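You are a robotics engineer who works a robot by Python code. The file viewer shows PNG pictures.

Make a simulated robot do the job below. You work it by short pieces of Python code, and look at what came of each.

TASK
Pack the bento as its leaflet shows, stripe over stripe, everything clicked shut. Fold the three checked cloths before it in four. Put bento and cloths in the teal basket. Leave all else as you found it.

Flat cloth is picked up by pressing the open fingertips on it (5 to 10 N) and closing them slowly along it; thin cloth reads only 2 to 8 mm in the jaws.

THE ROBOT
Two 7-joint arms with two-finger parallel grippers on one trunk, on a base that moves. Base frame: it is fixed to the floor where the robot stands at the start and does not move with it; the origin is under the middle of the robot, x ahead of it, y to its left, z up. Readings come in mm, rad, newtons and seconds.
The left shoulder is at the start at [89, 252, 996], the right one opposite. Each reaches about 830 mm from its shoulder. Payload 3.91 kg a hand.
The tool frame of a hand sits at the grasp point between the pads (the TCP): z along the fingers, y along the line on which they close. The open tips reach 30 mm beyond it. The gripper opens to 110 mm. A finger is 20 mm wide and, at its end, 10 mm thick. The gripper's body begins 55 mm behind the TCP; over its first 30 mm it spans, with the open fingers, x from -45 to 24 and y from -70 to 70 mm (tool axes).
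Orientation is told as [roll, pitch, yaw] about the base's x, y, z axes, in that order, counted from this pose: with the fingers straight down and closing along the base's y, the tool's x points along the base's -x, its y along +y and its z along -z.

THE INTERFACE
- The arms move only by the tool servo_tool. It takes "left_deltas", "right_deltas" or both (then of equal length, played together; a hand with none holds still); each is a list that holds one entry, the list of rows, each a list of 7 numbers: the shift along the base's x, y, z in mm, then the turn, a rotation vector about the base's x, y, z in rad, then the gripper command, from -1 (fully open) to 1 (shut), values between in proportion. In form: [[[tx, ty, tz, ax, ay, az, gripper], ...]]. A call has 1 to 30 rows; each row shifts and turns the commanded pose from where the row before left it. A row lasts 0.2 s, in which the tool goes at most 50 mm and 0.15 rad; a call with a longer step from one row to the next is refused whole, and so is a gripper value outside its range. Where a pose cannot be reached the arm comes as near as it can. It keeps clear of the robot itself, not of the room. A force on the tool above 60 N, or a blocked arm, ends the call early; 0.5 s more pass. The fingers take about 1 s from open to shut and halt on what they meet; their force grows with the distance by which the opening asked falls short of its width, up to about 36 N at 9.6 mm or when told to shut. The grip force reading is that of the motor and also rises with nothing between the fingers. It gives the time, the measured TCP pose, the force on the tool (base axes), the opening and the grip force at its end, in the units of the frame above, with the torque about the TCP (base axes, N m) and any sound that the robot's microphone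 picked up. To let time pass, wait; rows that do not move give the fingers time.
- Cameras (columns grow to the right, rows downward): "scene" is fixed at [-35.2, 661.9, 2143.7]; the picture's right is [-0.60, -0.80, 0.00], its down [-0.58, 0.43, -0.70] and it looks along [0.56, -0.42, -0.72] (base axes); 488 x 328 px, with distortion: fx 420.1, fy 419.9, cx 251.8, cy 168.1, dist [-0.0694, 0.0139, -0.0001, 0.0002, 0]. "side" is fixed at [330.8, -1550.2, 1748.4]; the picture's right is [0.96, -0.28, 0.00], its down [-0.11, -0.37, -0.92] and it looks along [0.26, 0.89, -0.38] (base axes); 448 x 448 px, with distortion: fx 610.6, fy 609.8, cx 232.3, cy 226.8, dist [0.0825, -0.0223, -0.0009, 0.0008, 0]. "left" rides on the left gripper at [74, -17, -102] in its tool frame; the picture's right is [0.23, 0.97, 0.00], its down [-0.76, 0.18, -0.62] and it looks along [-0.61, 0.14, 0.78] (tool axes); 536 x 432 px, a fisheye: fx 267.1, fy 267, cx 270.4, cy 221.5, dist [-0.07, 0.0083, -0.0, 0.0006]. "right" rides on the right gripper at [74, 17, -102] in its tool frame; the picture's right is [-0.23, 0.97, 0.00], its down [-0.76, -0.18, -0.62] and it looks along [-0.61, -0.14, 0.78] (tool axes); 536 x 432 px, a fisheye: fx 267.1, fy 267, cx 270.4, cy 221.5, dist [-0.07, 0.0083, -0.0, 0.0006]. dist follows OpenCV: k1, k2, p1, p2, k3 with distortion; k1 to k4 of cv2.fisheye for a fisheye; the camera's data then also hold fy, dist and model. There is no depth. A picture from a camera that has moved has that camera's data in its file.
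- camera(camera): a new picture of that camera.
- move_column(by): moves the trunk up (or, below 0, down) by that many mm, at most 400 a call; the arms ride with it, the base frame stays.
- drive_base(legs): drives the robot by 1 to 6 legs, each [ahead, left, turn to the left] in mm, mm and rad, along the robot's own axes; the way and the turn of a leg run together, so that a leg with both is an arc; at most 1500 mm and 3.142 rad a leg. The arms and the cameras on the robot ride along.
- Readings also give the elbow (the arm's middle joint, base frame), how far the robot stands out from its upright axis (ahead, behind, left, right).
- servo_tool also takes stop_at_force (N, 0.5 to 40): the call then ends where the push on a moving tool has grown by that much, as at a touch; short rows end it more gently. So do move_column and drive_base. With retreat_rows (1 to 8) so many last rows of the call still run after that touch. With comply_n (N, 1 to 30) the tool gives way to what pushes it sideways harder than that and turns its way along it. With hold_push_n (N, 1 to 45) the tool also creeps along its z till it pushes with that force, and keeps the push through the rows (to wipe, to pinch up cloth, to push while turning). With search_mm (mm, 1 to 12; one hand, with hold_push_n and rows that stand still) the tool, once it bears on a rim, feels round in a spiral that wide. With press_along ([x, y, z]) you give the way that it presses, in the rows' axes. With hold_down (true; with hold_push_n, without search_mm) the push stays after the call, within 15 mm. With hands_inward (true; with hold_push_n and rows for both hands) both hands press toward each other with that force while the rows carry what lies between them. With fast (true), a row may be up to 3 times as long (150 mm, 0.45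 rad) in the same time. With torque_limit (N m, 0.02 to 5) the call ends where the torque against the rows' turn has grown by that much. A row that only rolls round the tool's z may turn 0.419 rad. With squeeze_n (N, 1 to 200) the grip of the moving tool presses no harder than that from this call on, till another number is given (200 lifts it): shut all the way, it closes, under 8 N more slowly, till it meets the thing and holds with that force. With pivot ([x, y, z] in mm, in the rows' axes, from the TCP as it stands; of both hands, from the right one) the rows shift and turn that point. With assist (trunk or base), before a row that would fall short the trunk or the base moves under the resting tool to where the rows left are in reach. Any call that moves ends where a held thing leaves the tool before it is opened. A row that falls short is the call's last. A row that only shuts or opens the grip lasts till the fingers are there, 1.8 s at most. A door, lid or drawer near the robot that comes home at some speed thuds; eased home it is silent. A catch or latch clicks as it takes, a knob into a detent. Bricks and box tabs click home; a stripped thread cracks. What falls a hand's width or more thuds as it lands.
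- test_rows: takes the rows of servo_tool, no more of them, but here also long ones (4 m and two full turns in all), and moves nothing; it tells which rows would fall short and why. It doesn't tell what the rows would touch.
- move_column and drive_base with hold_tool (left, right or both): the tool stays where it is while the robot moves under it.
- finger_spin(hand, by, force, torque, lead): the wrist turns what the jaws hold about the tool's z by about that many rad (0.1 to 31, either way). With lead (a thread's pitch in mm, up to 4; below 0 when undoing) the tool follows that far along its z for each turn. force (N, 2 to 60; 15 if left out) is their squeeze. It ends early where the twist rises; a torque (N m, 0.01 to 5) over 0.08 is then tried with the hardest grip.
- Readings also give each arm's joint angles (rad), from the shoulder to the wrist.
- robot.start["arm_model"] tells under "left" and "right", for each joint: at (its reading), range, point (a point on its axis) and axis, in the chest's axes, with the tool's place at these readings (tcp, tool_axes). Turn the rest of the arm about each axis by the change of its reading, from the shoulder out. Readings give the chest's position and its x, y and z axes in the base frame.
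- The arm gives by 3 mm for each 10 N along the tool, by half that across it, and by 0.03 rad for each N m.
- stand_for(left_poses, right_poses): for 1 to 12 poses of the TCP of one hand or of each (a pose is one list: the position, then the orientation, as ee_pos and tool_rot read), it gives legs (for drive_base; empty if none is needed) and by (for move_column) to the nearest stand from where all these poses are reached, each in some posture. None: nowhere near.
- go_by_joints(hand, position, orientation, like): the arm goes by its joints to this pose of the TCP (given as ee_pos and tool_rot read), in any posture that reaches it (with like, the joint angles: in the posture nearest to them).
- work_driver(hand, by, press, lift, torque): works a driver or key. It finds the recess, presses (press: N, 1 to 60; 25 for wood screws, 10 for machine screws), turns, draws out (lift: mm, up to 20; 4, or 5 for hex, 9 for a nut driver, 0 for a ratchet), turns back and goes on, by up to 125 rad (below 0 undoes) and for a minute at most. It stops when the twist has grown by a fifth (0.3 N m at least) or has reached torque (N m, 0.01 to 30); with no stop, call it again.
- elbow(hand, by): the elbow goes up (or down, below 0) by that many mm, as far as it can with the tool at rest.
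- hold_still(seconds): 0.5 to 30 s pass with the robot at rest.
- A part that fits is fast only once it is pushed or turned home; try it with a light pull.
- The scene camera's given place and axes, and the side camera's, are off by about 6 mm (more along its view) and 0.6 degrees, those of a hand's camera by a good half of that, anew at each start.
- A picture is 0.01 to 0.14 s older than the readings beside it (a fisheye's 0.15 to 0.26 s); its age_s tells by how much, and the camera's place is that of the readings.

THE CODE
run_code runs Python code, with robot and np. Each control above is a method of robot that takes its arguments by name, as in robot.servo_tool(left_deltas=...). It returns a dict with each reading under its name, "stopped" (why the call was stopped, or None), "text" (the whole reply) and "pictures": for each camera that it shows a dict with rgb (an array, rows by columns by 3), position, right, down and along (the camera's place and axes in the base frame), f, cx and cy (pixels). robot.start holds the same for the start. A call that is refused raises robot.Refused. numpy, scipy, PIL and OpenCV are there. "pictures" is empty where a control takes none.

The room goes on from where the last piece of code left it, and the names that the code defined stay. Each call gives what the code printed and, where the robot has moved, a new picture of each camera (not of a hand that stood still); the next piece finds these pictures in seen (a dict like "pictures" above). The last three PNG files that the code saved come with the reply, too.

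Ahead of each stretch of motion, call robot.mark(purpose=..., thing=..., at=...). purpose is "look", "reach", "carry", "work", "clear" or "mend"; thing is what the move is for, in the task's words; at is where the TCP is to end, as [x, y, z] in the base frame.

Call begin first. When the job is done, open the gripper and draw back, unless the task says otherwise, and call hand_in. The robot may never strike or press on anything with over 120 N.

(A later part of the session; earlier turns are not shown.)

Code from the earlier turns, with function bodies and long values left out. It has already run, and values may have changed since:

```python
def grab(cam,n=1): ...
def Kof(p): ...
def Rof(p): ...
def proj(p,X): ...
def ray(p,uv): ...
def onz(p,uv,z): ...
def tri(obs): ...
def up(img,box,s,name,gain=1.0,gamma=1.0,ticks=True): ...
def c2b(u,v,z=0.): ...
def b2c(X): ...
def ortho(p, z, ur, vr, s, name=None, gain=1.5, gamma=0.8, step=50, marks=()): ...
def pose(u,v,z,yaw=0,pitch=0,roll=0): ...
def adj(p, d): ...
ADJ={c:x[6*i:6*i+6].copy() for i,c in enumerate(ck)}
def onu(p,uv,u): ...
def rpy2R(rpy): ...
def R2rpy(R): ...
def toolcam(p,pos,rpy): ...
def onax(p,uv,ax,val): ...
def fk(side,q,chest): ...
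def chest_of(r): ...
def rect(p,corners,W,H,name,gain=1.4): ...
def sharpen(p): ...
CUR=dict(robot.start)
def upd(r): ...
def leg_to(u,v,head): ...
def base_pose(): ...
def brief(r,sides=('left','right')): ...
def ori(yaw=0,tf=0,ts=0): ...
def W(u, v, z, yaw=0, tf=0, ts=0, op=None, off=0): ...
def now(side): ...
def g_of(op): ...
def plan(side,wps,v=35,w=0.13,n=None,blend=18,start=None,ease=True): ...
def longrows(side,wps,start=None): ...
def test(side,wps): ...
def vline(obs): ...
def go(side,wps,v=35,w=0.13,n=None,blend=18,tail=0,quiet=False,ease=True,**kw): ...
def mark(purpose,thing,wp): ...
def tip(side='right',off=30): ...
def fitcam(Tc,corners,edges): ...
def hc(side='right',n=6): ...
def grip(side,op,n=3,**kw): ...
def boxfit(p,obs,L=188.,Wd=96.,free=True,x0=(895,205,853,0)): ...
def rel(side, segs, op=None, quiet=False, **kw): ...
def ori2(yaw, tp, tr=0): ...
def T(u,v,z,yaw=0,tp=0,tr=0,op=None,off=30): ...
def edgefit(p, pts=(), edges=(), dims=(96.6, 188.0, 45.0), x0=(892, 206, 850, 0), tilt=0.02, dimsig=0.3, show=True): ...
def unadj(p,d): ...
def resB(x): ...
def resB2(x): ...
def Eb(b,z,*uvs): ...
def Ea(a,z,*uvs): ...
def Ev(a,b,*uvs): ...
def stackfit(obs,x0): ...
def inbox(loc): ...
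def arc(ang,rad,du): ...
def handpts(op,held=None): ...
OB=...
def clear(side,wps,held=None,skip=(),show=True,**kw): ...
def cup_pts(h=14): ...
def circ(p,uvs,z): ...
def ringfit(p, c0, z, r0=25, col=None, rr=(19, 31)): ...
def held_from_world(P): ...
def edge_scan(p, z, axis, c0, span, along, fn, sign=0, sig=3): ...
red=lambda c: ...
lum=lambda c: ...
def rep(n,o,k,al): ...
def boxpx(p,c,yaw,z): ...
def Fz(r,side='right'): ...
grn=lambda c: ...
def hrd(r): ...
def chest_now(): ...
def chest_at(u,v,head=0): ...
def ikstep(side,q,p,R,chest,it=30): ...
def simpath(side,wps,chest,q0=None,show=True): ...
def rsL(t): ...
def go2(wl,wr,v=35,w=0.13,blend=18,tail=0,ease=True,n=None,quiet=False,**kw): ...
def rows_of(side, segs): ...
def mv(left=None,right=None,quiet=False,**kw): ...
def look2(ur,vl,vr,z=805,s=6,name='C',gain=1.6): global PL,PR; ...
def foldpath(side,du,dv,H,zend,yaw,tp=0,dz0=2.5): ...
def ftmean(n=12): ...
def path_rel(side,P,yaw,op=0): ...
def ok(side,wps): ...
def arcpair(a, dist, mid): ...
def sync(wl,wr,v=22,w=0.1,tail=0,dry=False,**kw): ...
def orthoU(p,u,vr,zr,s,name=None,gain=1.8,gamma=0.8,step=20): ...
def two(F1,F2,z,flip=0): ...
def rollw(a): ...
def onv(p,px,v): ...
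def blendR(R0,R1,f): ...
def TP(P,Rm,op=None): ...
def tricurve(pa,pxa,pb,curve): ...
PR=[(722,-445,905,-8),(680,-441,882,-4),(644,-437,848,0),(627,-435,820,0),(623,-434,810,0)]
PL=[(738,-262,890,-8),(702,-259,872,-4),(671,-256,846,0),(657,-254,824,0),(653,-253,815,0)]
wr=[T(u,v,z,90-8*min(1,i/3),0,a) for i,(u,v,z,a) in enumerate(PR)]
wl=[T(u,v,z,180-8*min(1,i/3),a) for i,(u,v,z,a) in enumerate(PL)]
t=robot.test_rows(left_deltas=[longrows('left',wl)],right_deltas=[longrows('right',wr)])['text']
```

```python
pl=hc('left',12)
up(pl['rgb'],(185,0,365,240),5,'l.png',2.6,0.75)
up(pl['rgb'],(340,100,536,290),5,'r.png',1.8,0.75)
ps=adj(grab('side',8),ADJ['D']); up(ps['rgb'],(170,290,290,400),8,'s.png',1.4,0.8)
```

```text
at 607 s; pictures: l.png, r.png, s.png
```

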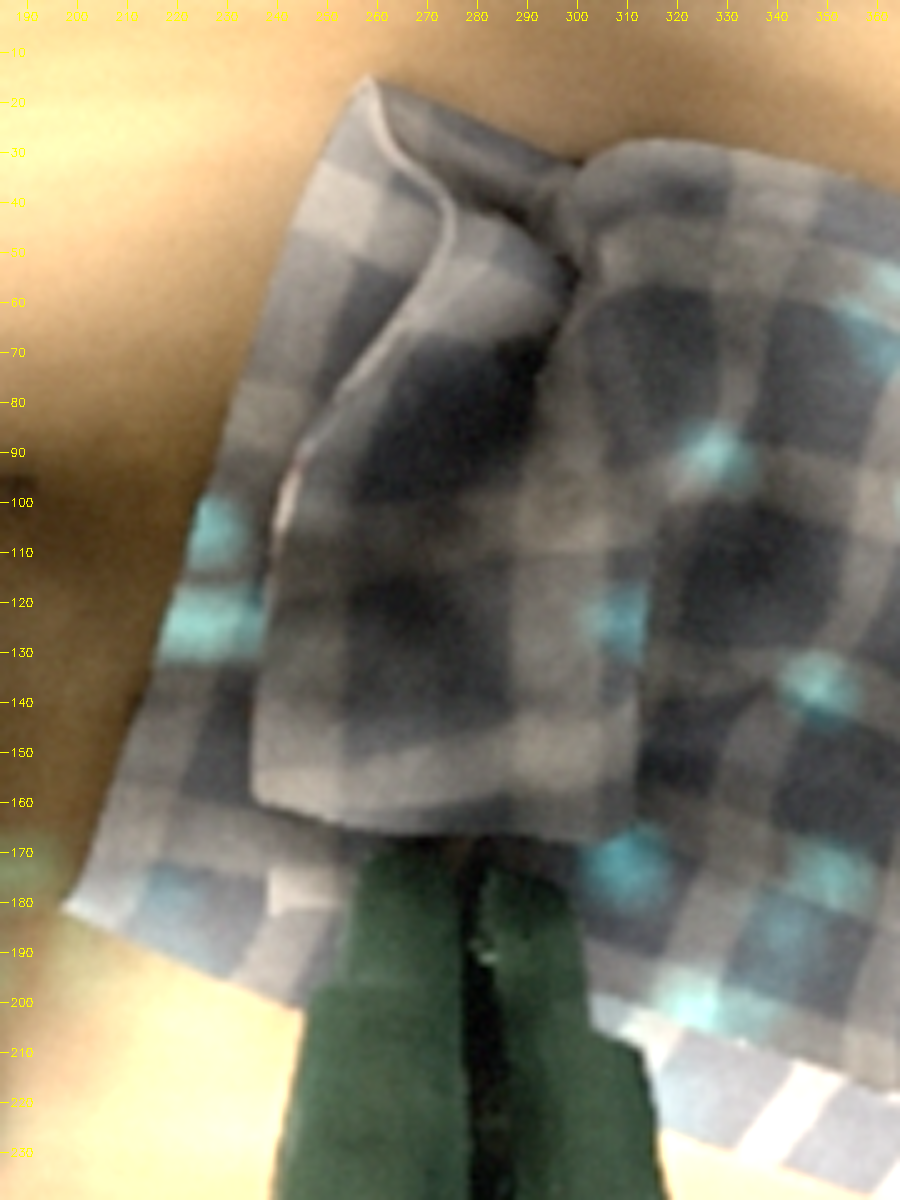

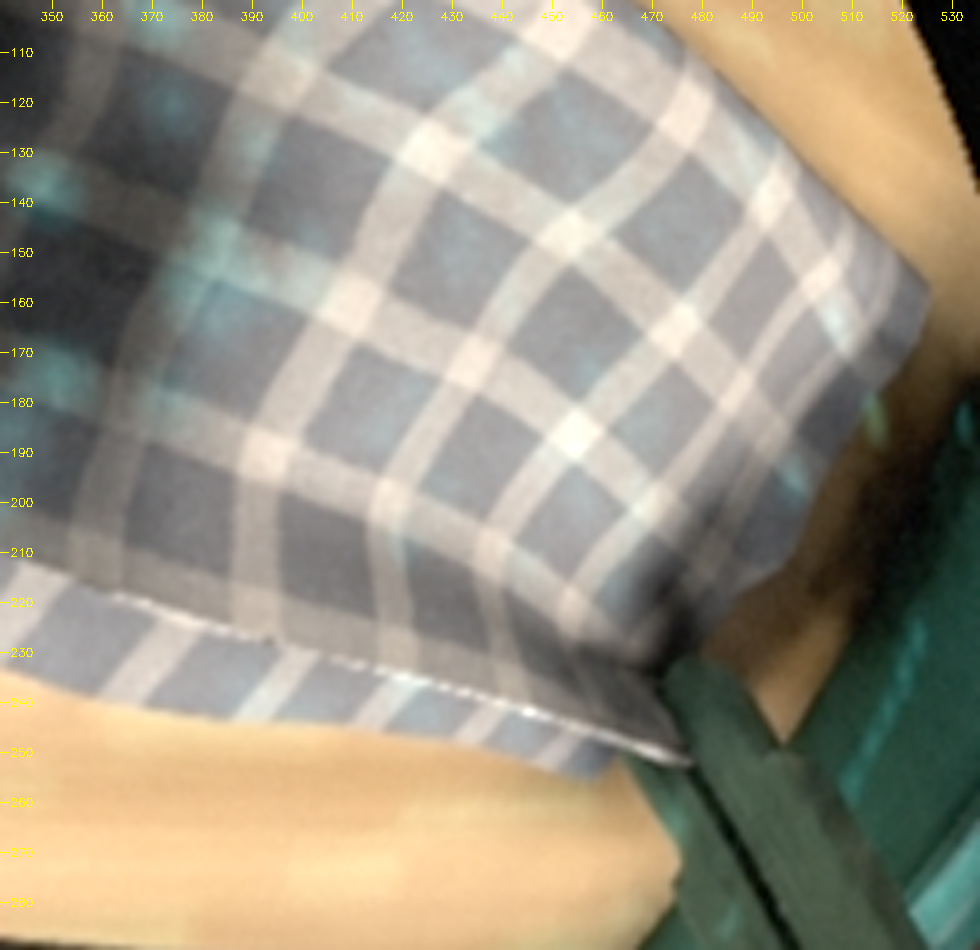

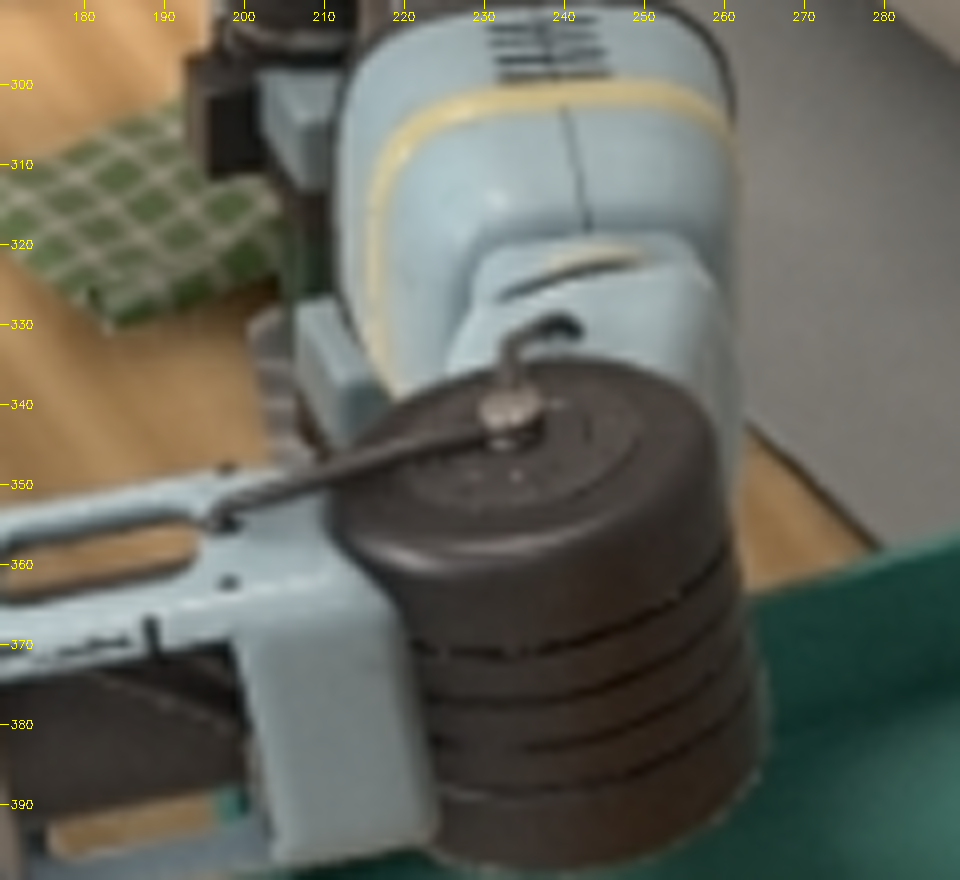

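```python
wl=[T(640,-251,826,172),T(624,-250,820,172)]
print(ok('left',wl))
mark('work','grey cloth',wl[-1])
r=go('left',wl,v=8,blend=5,tail=3)
pl=hc('left',8)
ortho(pl,806,(540,800),(-500,-180),3,'l.png',1.8,0.8)
up(pl['rgb'],(185,0,365,240),5,'r.png',2.6,0.75)
```

```text
True
t 609.0 stopped: None
  left uvz [ 624.1 -250.8  849.7] rpy_c [  0.1   0.2 172.2] F_uvz [ 0.  -0.4  0.1] T [-0.01, -0.01, 0.04] open 2.1 gf 36.0 q [2.35, 0.43, -1.63, 1.72, -1.44, 1.55, 1.16] elb [ 510.3   37.3 1042. ]
  | left joints allow a turn about the tool's z of: [4.014, -2.094] | stops so far: 1
at 609 s; pictures: scene, left, side, l.png, r.png
```

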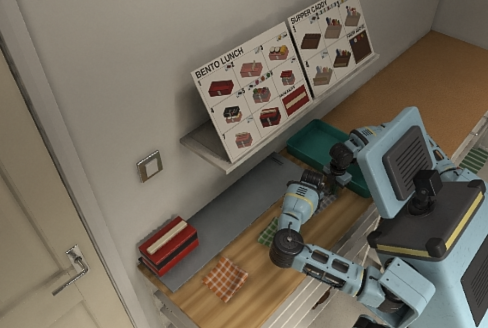

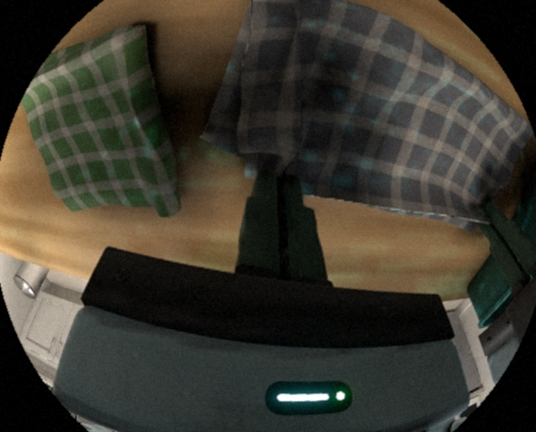

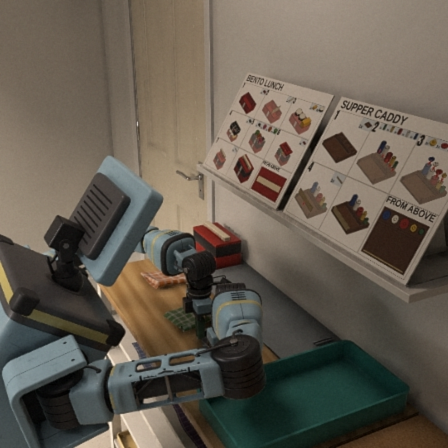

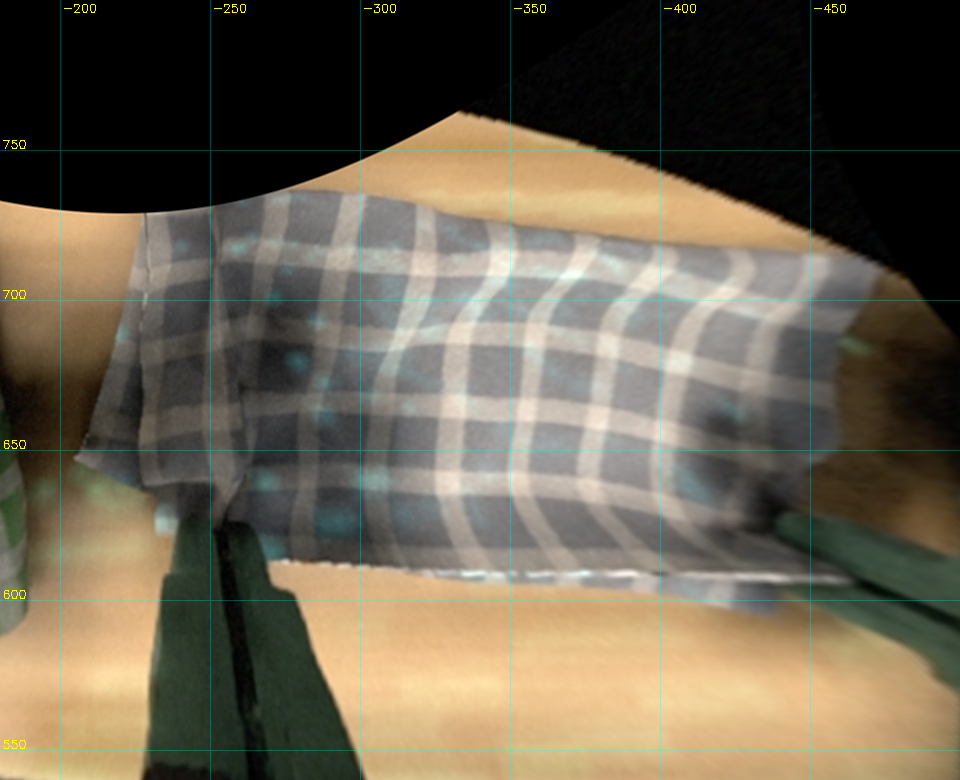

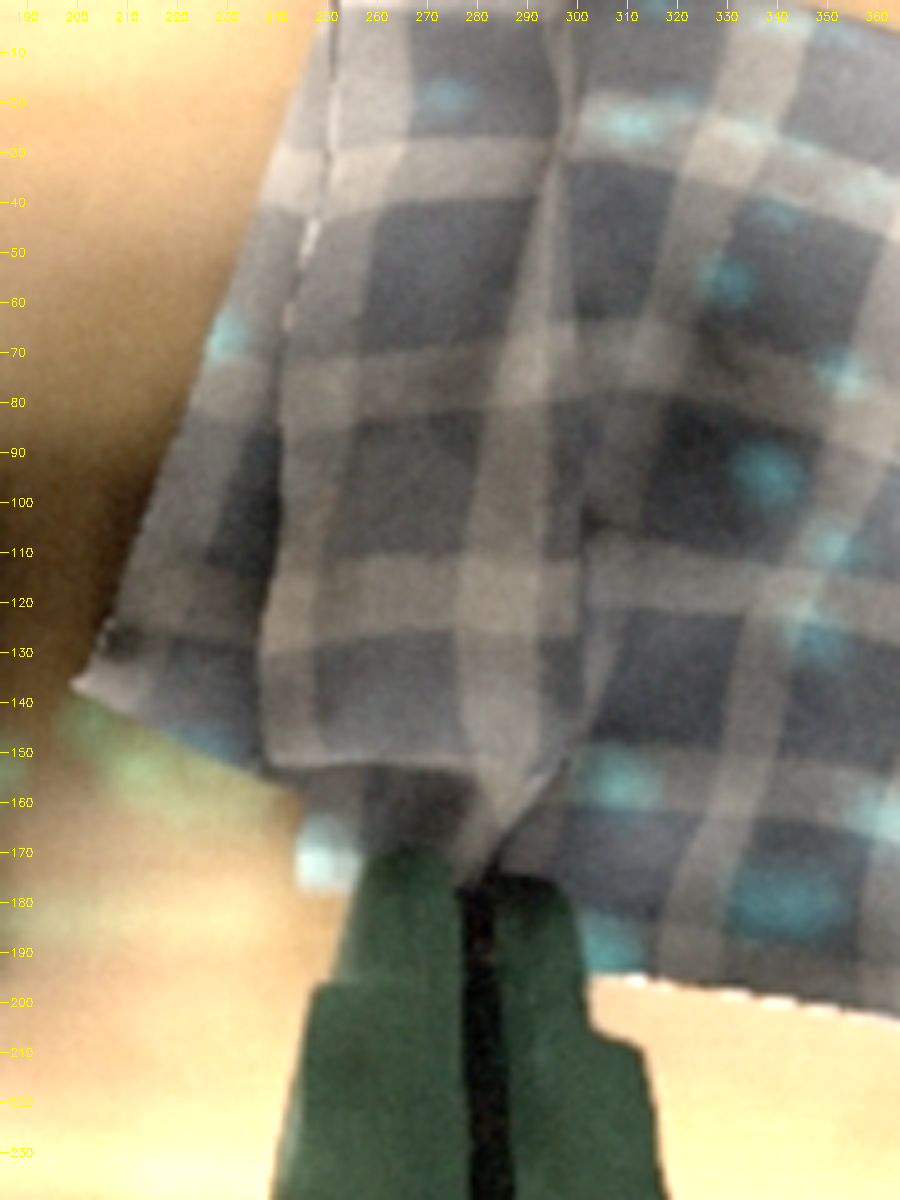

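```python
wl=[T(637,-253,834,170,5),T(657,-257,834,168,6),T(650,-255,819,168,3)]
print(ok('left',wl))
r=go('left',wl,v=8,blend=6,tail=3)
pl=hc('left',8)
ortho(pl,806,(540,800),(-500,-180),3,'l.png',1.8,0.8)
up(pl['rgb'],(185,0,365,240),5,'r.png',2.6,0.75)
```

```text
True
t 611.5 stopped: None
  left uvz [ 651.9 -255.3  849.5] rpy_c [  0.   -3.1 168. ] F_uvz [-0.3  0.1  0.1] T [-0.02, -0.03, 0.03] open 2.1 gf 36.0 q [2.33, 0.36, -1.62, 1.54, -1.4, 1.6, 0.97] elb [ 518.    15.4 1037. ]
  | left joints allow a turn about the tool's z of: [3.84, -2.094] | stops so far: 1
at 612 s; pictures: scene, left, side, l.png, r.png
```

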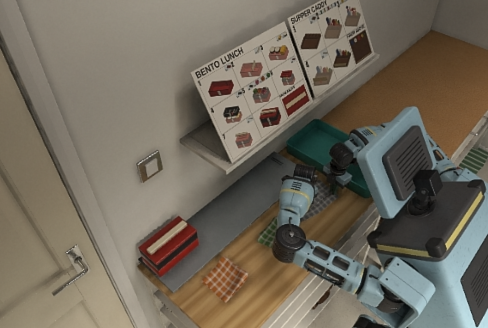

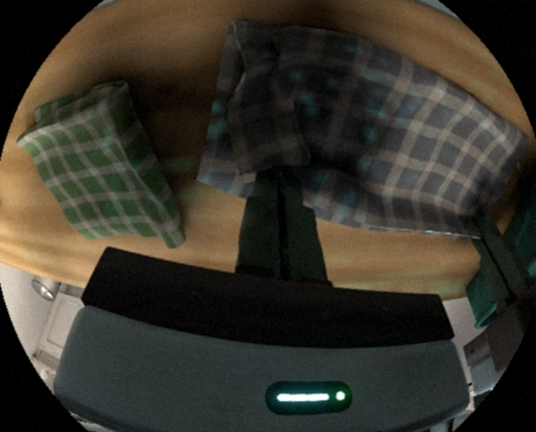

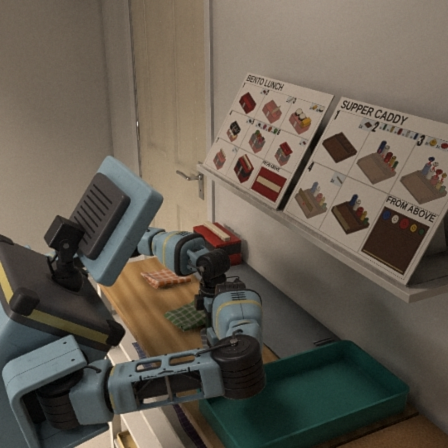

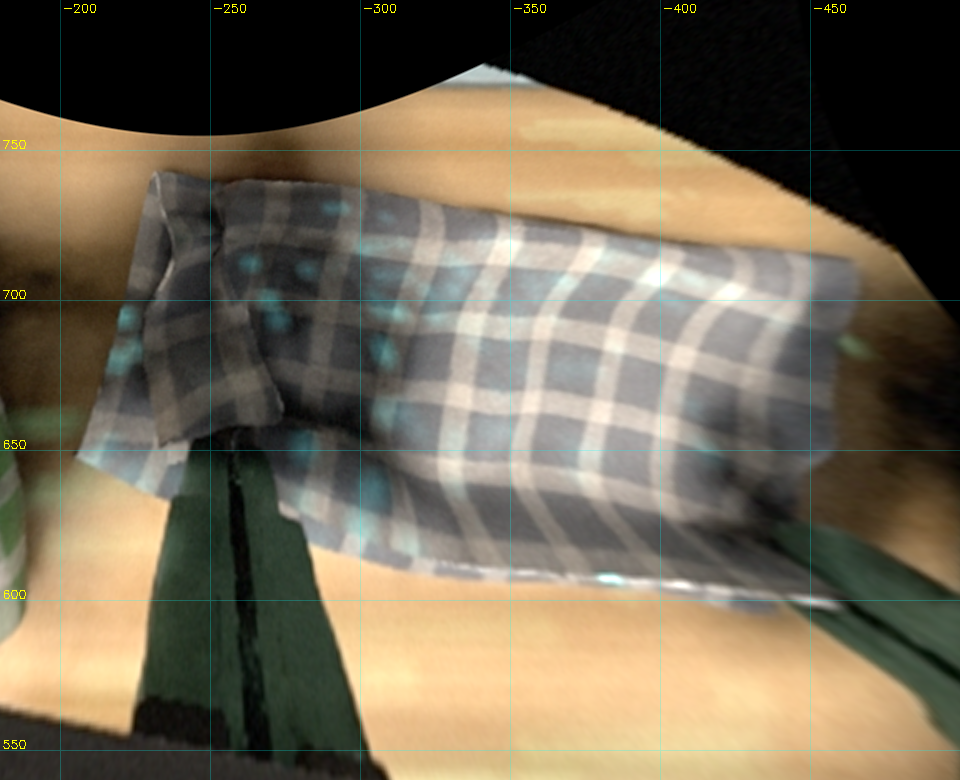

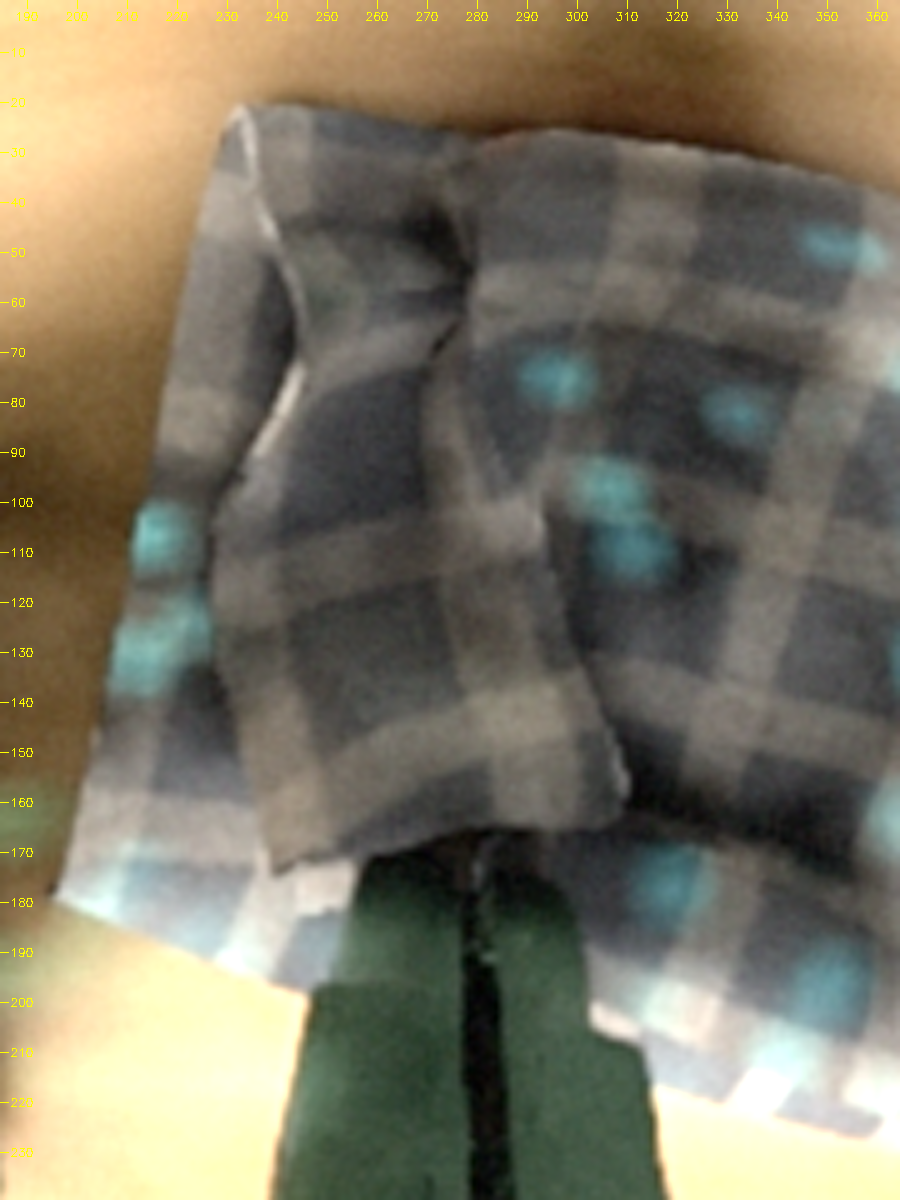

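```python
e1=np.array([np.cos(np.radians(13)),-np.sin(np.radians(13))])
BL=np.array([651,-254.]); BR=np.array([616,-434.])
SL=[(35,862,0),(95,900,-9),(170,892,-17),(160,858,-16),(110,848,-11),(50,840,-4),(12,828,0),(0,816,0)]
SR=[(38,855,0),(90,890,-7),(160,882,-12),(150,852,-12),(105,843,-8),(50,835,-3),(12,822,0),(2,809,0)]
wl=[T(*(BL+e1*s),z,167,a) for s,z,a in SL]
wr=[T(*(BR+e1*s),z,79,0,a) for s,z,a in SR]
t=robot.test_rows(left_deltas=[longrows('left',wl)],right_deltas=[longrows('right',wr)])['text']; print(t)
clear('left',wl,skip=('counter','greenC')); clear('right',wr,skip=('counter',))
sync(wl,wr,v=16,dry=True)
```

```text
every row is in reach
clearance {}
clearance {'bkL': 17.7}
rows 26 tip distance 181.0 184.0
every row is in reach
at 612 s; pictures: scene, side
```

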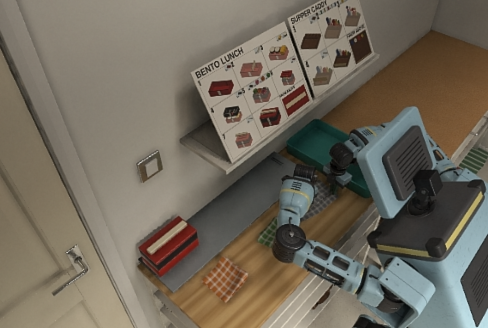

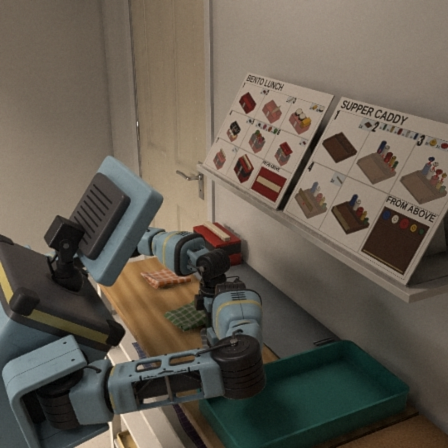

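```python
mark('mend','grey cloth',wr[-1])
r=sync(wl[:4],wr[:4],v=16,tail=2)
pr=hc('right',4); pl=hc('left',4); pc=adj(grab('scene',4),ADJ['S'])
ortho(pr,803,(560,860),(-510,-180),3,'r.png',1.6,0.8)
ortho(pl,806,(560,860),(-510,-180),3,'l.png',1.6,0.8)
```

```text
rows 16 tip distance 181.0 184.0
t 615.2 stopped: None
  left uvz [ 798.4 -288.1  886.7] rpy_c [ -0.1  15.7 167. ] F_uvz [-0.5 -0.3 -0.3] T [-0.03, -0.05, 0.04] open 2.1 gf 36.1 q [2.35, 0.12, -1.61, 0.99, -1.6, 1.42, 0.65] elb [ 528.2  -62.1 1046.1]
  right uvz [ 755.5 -466.7  881.2] rpy_c [-11.7   0.   79.1] F_uvz [ 1.7  1.6 -6.4] T [-0.13, 0.13, 0.01] open 1.8 gf 34.6 q [2.42, 0.41, -1.72, 1.34, 1.6, -1.47, -0.47] elb [ 504.6 -682.6 1064. ]
  | left joints allow a turn about the tool's z of: [3.665, -2.269] | right joints allow a turn about the tool's z of: [3.491, -2.443] | stops so far: 1
  tips [ 806.4 -289.9  857.8] [ 761.4 -467.9  851.8]
at 615 s; pictures: scene, right, left, side, r.png, l.png
```

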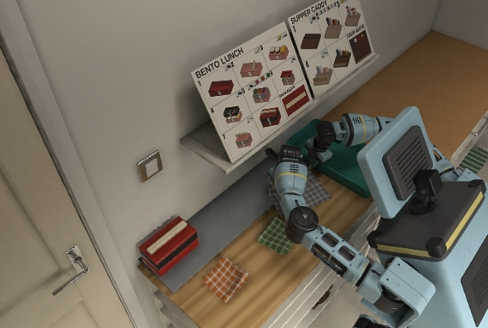

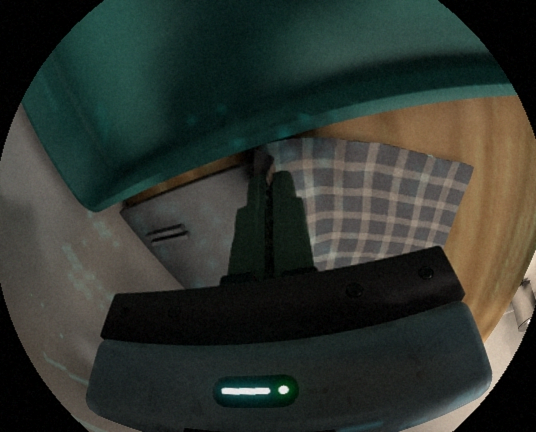

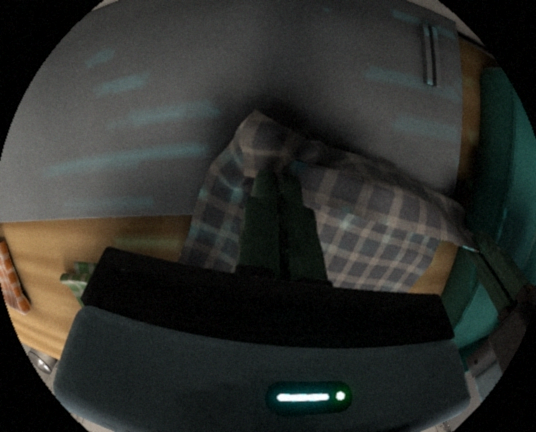

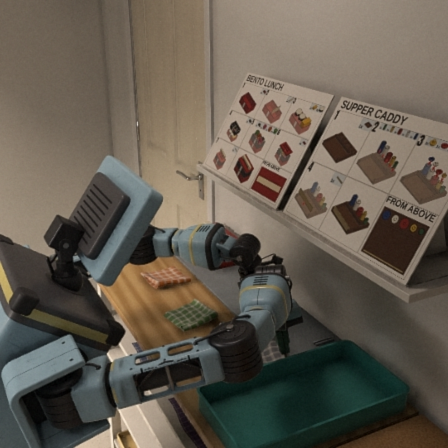

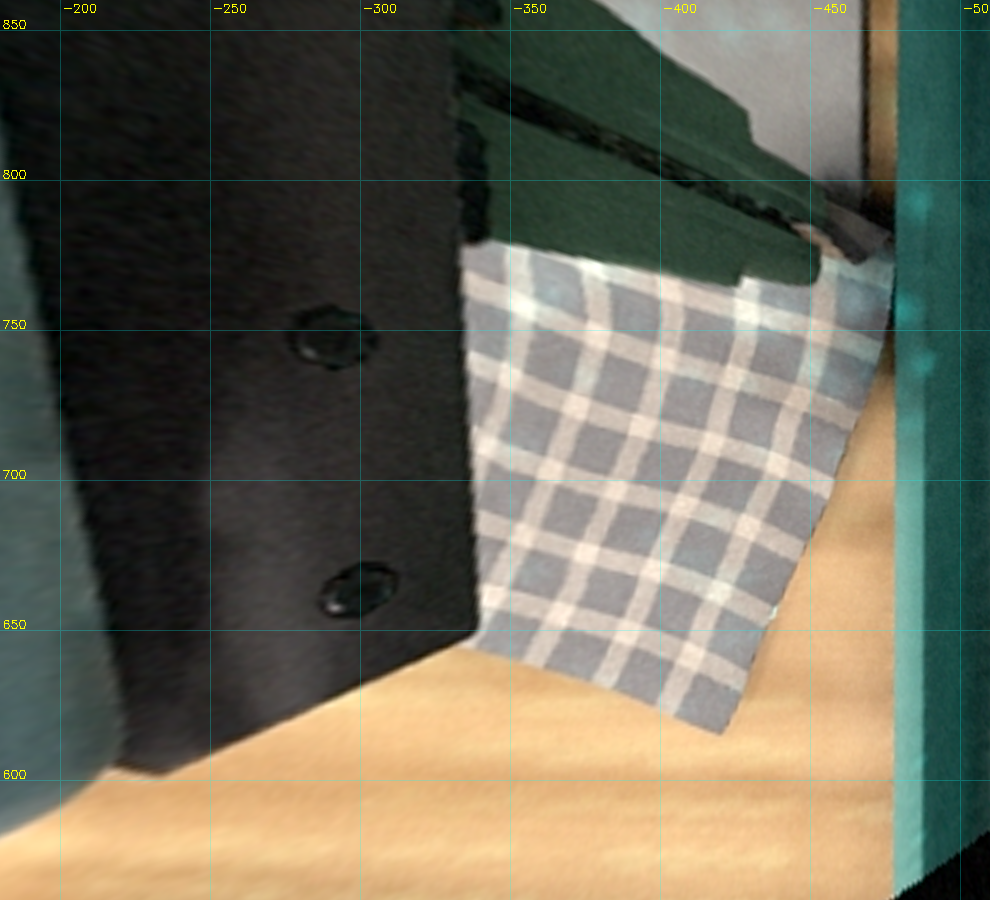

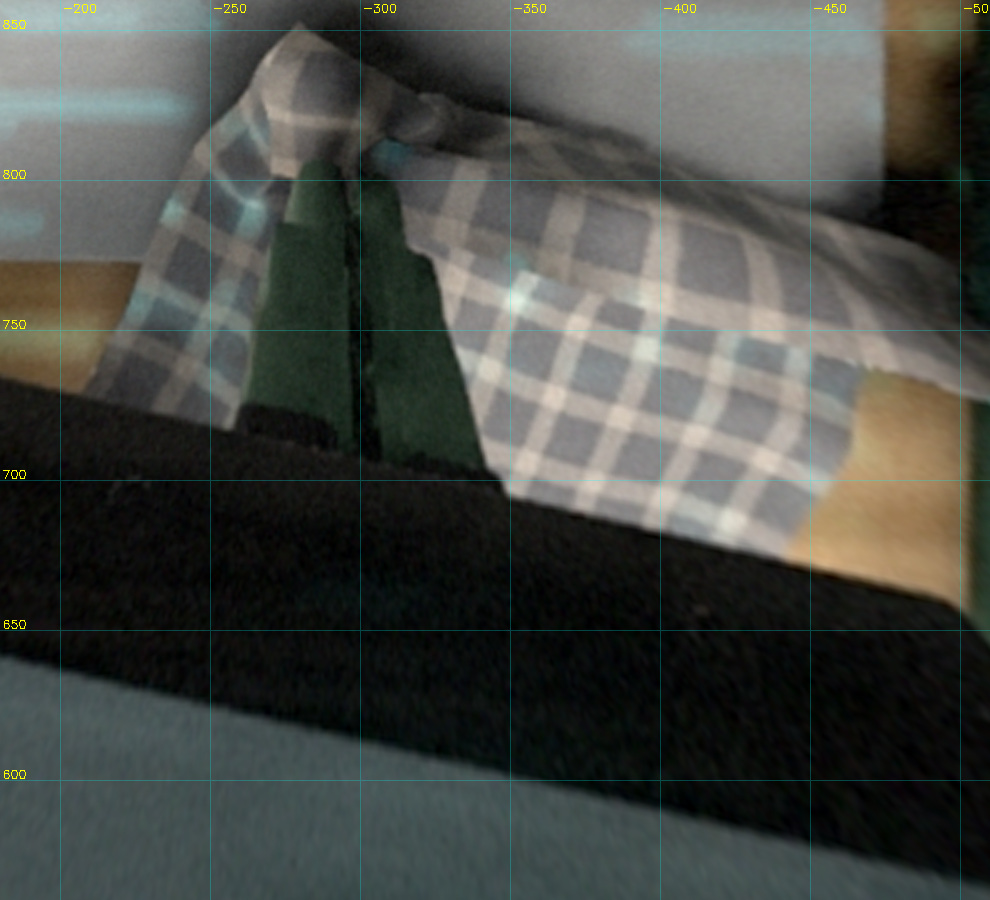

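```python
PB=[ # right u,v,z,yaw,lean ; left u,v,z,yaw,lean
 ((715,-458,905,82,-8),(748,-278,905,170,-10)),
 ((650,-449,990,86,-3),(668,-266,984,175,-4)),
 ((575,-443,1052,90,0),(570,-259,1044,180,0)),
 ((500,-441,1050,93,0),(482,-258,1042,184,0)),
 ((474,-441,1005,95,0),(452,-259,998,186,0)),
 ((545,-441,982,95,0),(522,-259,976,186,0)),
 ((625,-441,940,95,0),(601,-259,937,186,0)),
 ((702,-441,885,95,-3),(677,-259,890,186,-3)),
 ((694,-441,852,95,-3),(672,-259,858,186,-3))]
wr=[T(a[0],a[1],a[2],a[3],0,a[4]) for a,b in PB]
wl=[T(b[0],b[1],b[2],b[3],b[4]) for a,b in PB]
t=robot.test_rows(left_deltas=[longrows('left',wl)],right_deltas=[longrows('right',wr)])['text']; print(t)
clear('left',wl,skip=('counter','greenC')); clear('right',wr,skip=('counter',))
sync(wl,wr,v=20,dry=True)
print(CUR['chest_position'] if 'chest_position' in CUR else [k for k in CUR if 'chest' in k or 'stand' in k])
```

```text
every row is in reach
clearance {'shelf': 10.3}
clearance {'bkL': 18.7}
rows 38 tip distance 183.0 184.0
['stands out', 'chest position', 'chest axes']
at 615 s; pictures: scene, side
```

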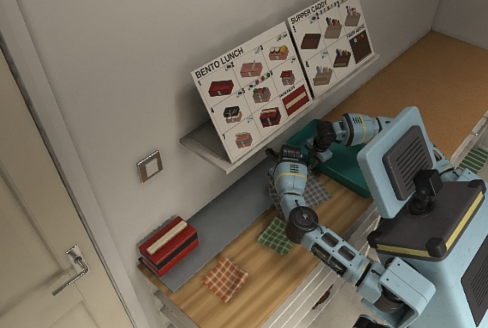

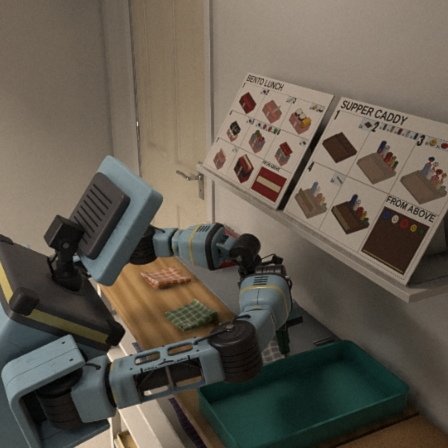

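```python
PB[0]=((708,-458,895,82,-10),(740,-278,893,170,-14))
PB[1]=((632,-449,972,86,-5),(648,-266,964,175,-8))
PB[2]=((565,-443,1048,90,0),(560,-259,1040,180,-2))
wr=[T(a[0],a[1],a[2],a[3],0,a[4]) for a,b in PB]
wl=[T(b[0],b[1],b[2],b[3],b[4]) for a,b in PB]
t=robot.test_rows(left_deltas=[longrows('left',wl)],right_deltas=[longrows('right',wr)])['text']; print(t)
c1=clear('left',wl,skip=('counter','greenC')); c2=clear('right',wr,skip=('counter',))
if 'every row' in t and c1>18:
    mark('mend','grey cloth',wr[-1])
    r=sync(wl,wr,v=20,tail=2)
    pr=hc('right',4); pl=hc('left',4); pc=adj(grab('scene',4),ADJ['S'])
    ortho(pr,803,(470,760),(-510,-180),3,'r.png',1.5,0.8)
    ortho(pl,806,(470,760),(-510,-180),3,'l.png',1.5,0.8)
    ortho(pc,803,(470,760),(-510,-180),3,'s.png',1.3,0.8)
```

```text
every row is in reach
clearance {}
clearance {'bkL': 18.4}
rows 38 tip distance 183.0 184.0
t 623.9 stopped: None
  left uvz [ 670.5 -258.8  888.1] rpy_c [  -0.2    3.2 -174.1] F_uvz [-0.2 -0.2 -0.1] T [-0.02, -0.03, -0.04] open 2.1 gf 35.9 q [2.43, 0.34, -1.65, 1.52, -1.41, 1.56, 1.27] elb [ 513.2   11.4 1069.2]
  right uvz [ 692.4 -440.9  882. ] rpy_c [-3.2  0.2 94.8] F_uvz [ 2.2  1.4 -6.7] T [-0.13, 0.33, -0.04] open 1.8 gf 34.7 q [2.42, 0.44, -1.68, 1.5, 1.72, -1.55, -0.61] elb [ 502.  -691.3 1063.9]
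  | left joints allow a turn about the tool's z of: [4.189, -1.745] | right joints allow a turn about the tool's z of: [3.665, -2.269] | stops so far: 1
  tips [ 672.1 -258.6  858.1] [ 694.1 -440.9  852. ]
at 624 s; pictures: scene, right, left, side, r.png, l.png, s.png
```

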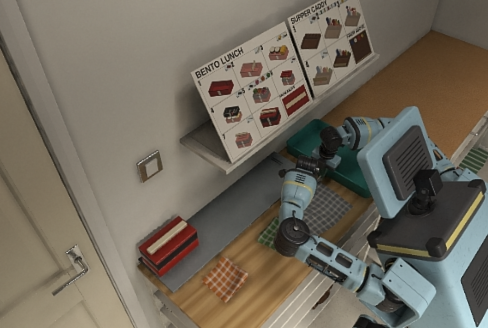

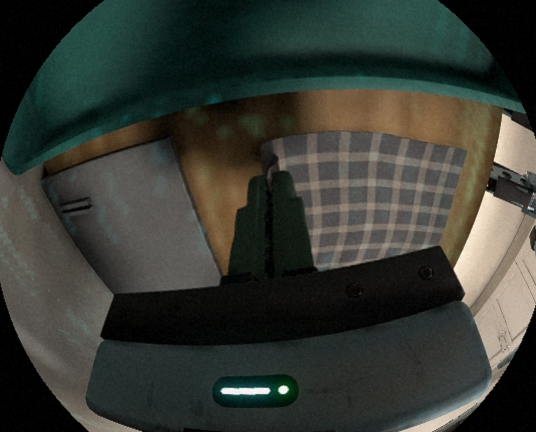

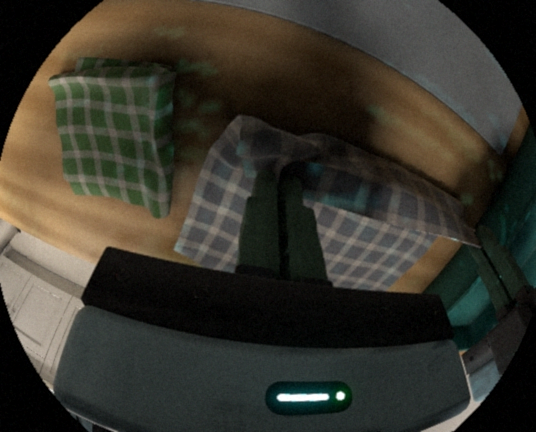

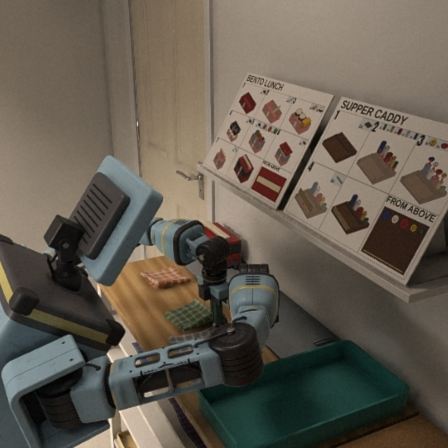

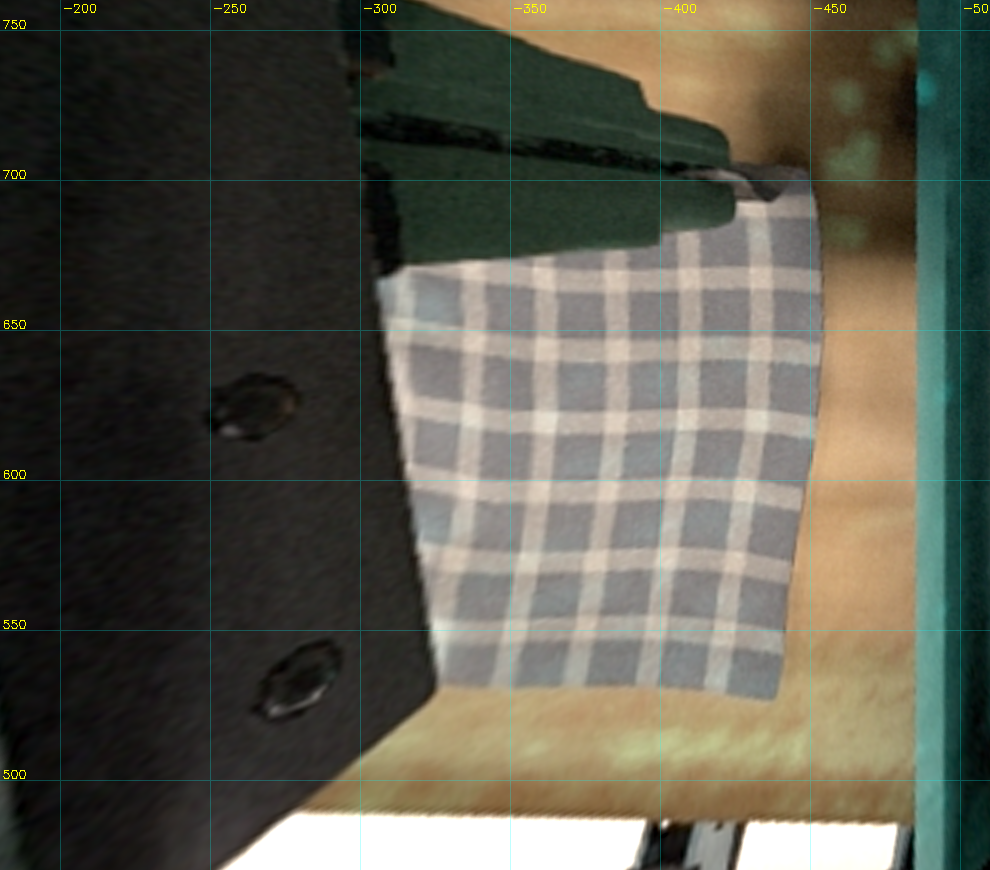

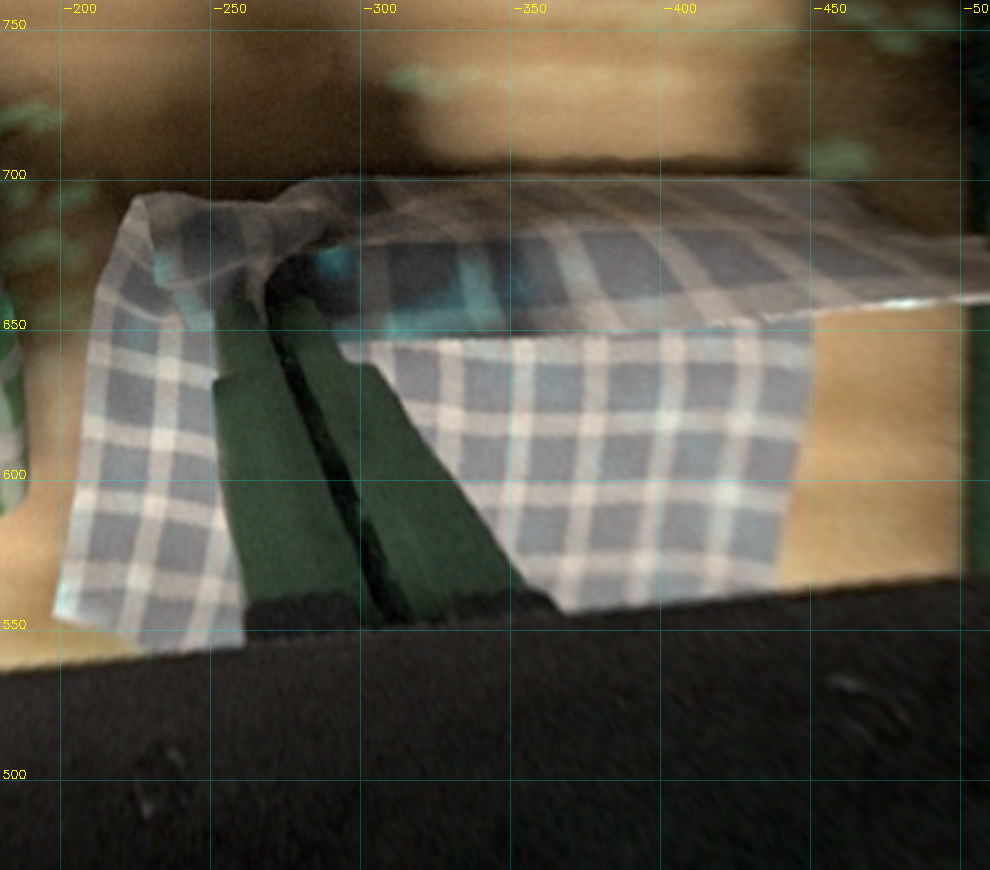

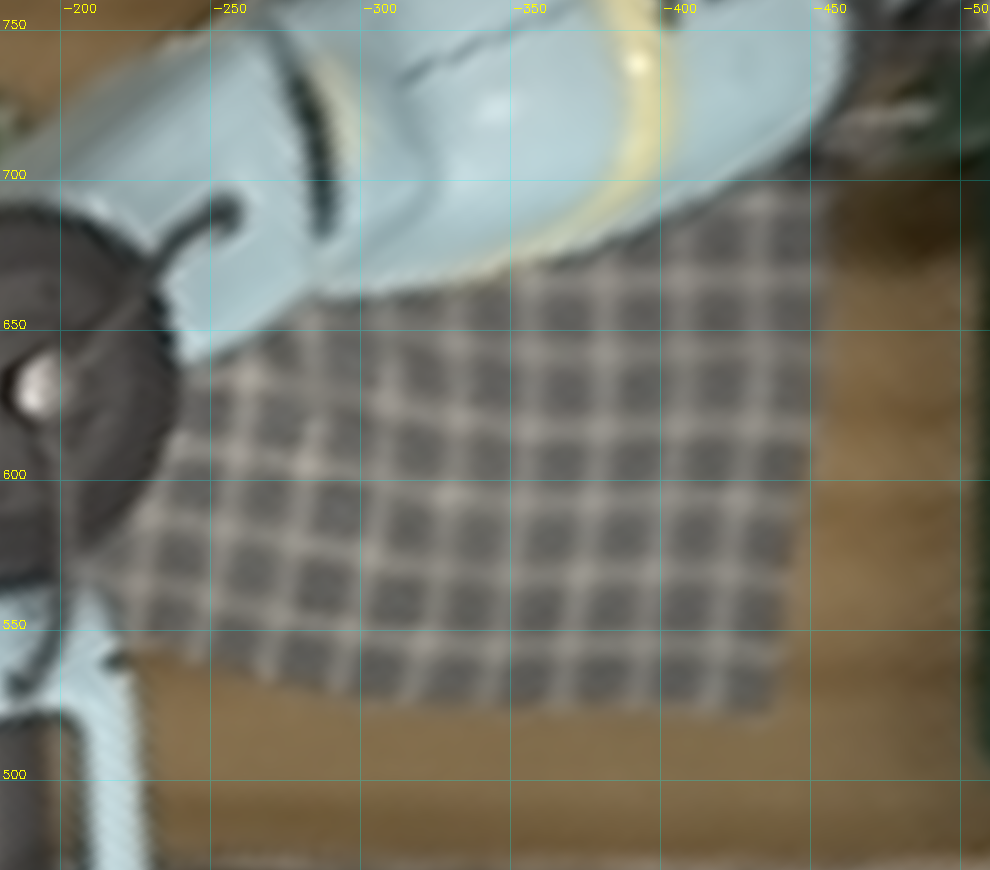

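```python
PB=[((650,-440,845,92,0),(640,-257,850,182,0)),
 ((595,-437,836,88,0),(600,-253,840,178,0)),
 ((556,-434,822,86,0),(568,-250,828,175,0)),
 ((545,-433,809,86,0),(558,-249,816,175,0))]
wr=[T(a[0],a[1],a[2],a[3],0,a[4]) for a,b in PB]
wl=[T(b[0],b[1],b[2],b[3],b[4]) for a,b in PB]
t=robot.test_rows(left_deltas=[longrows('left',wl)],right_deltas=[longrows('right',wr)])['text']; print(t)
if 'every row' in t:
    mark('work','grey cloth',wr[-1])
    r=sync(wl,wr,v=14,tail=3)
    pr=hc('right',4); pl=hc('left',6); pc=adj(grab('scene',4),ADJ['S'])
    ortho(pr,803,(470,720),(-510,-180),3,'r.png',1.6,0.8)
    ortho(pl,806,(470,720),(-510,-180),3,'l.png',1.8,0.8)
    up(pl['rgb'],(165,0,365,240),5,'s.png',2.4,0.75)
```

```text
every row is in reach
rows 13 tip distance 183.0 185.0
t 627.2 stopped: None
  left uvz [ 558.6 -249.5  846. ] rpy_c [  0.   -0.3 175. ] F_uvz [-0.4 -0.3  0.4] T [-0.01, -0.03, 0.02] open 2.1 gf 36.3 q [2.38, 0.48, -1.66, 1.97, -1.42, 1.51, 1.4] elb [ 503.3   53.  1051. ]
  right uvz [ 545.4 -433.1  839. ] rpy_c [ 0.1  0.  86.3] F_uvz [ 2.4  1.6 -6.3] T [-0.12, 0.35, 0.04] open 1.8 gf 34.0 q [2.4, 0.58, -1.7, 2.07, 1.71, -1.48, -0.04] elb [ 484.1 -734.6 1053. ]
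  | left joints allow a turn about the tool's z of: [4.363, -1.571] | right joints allow a turn about the tool's z of: [3.142, -2.967] | stops so far: 1
  tips [ 558.5 -249.5  816. ] [ 545.3 -433.1  809. ]
at 627 s; pictures: scene, right, left, side, r.png, l.png, s.png
```

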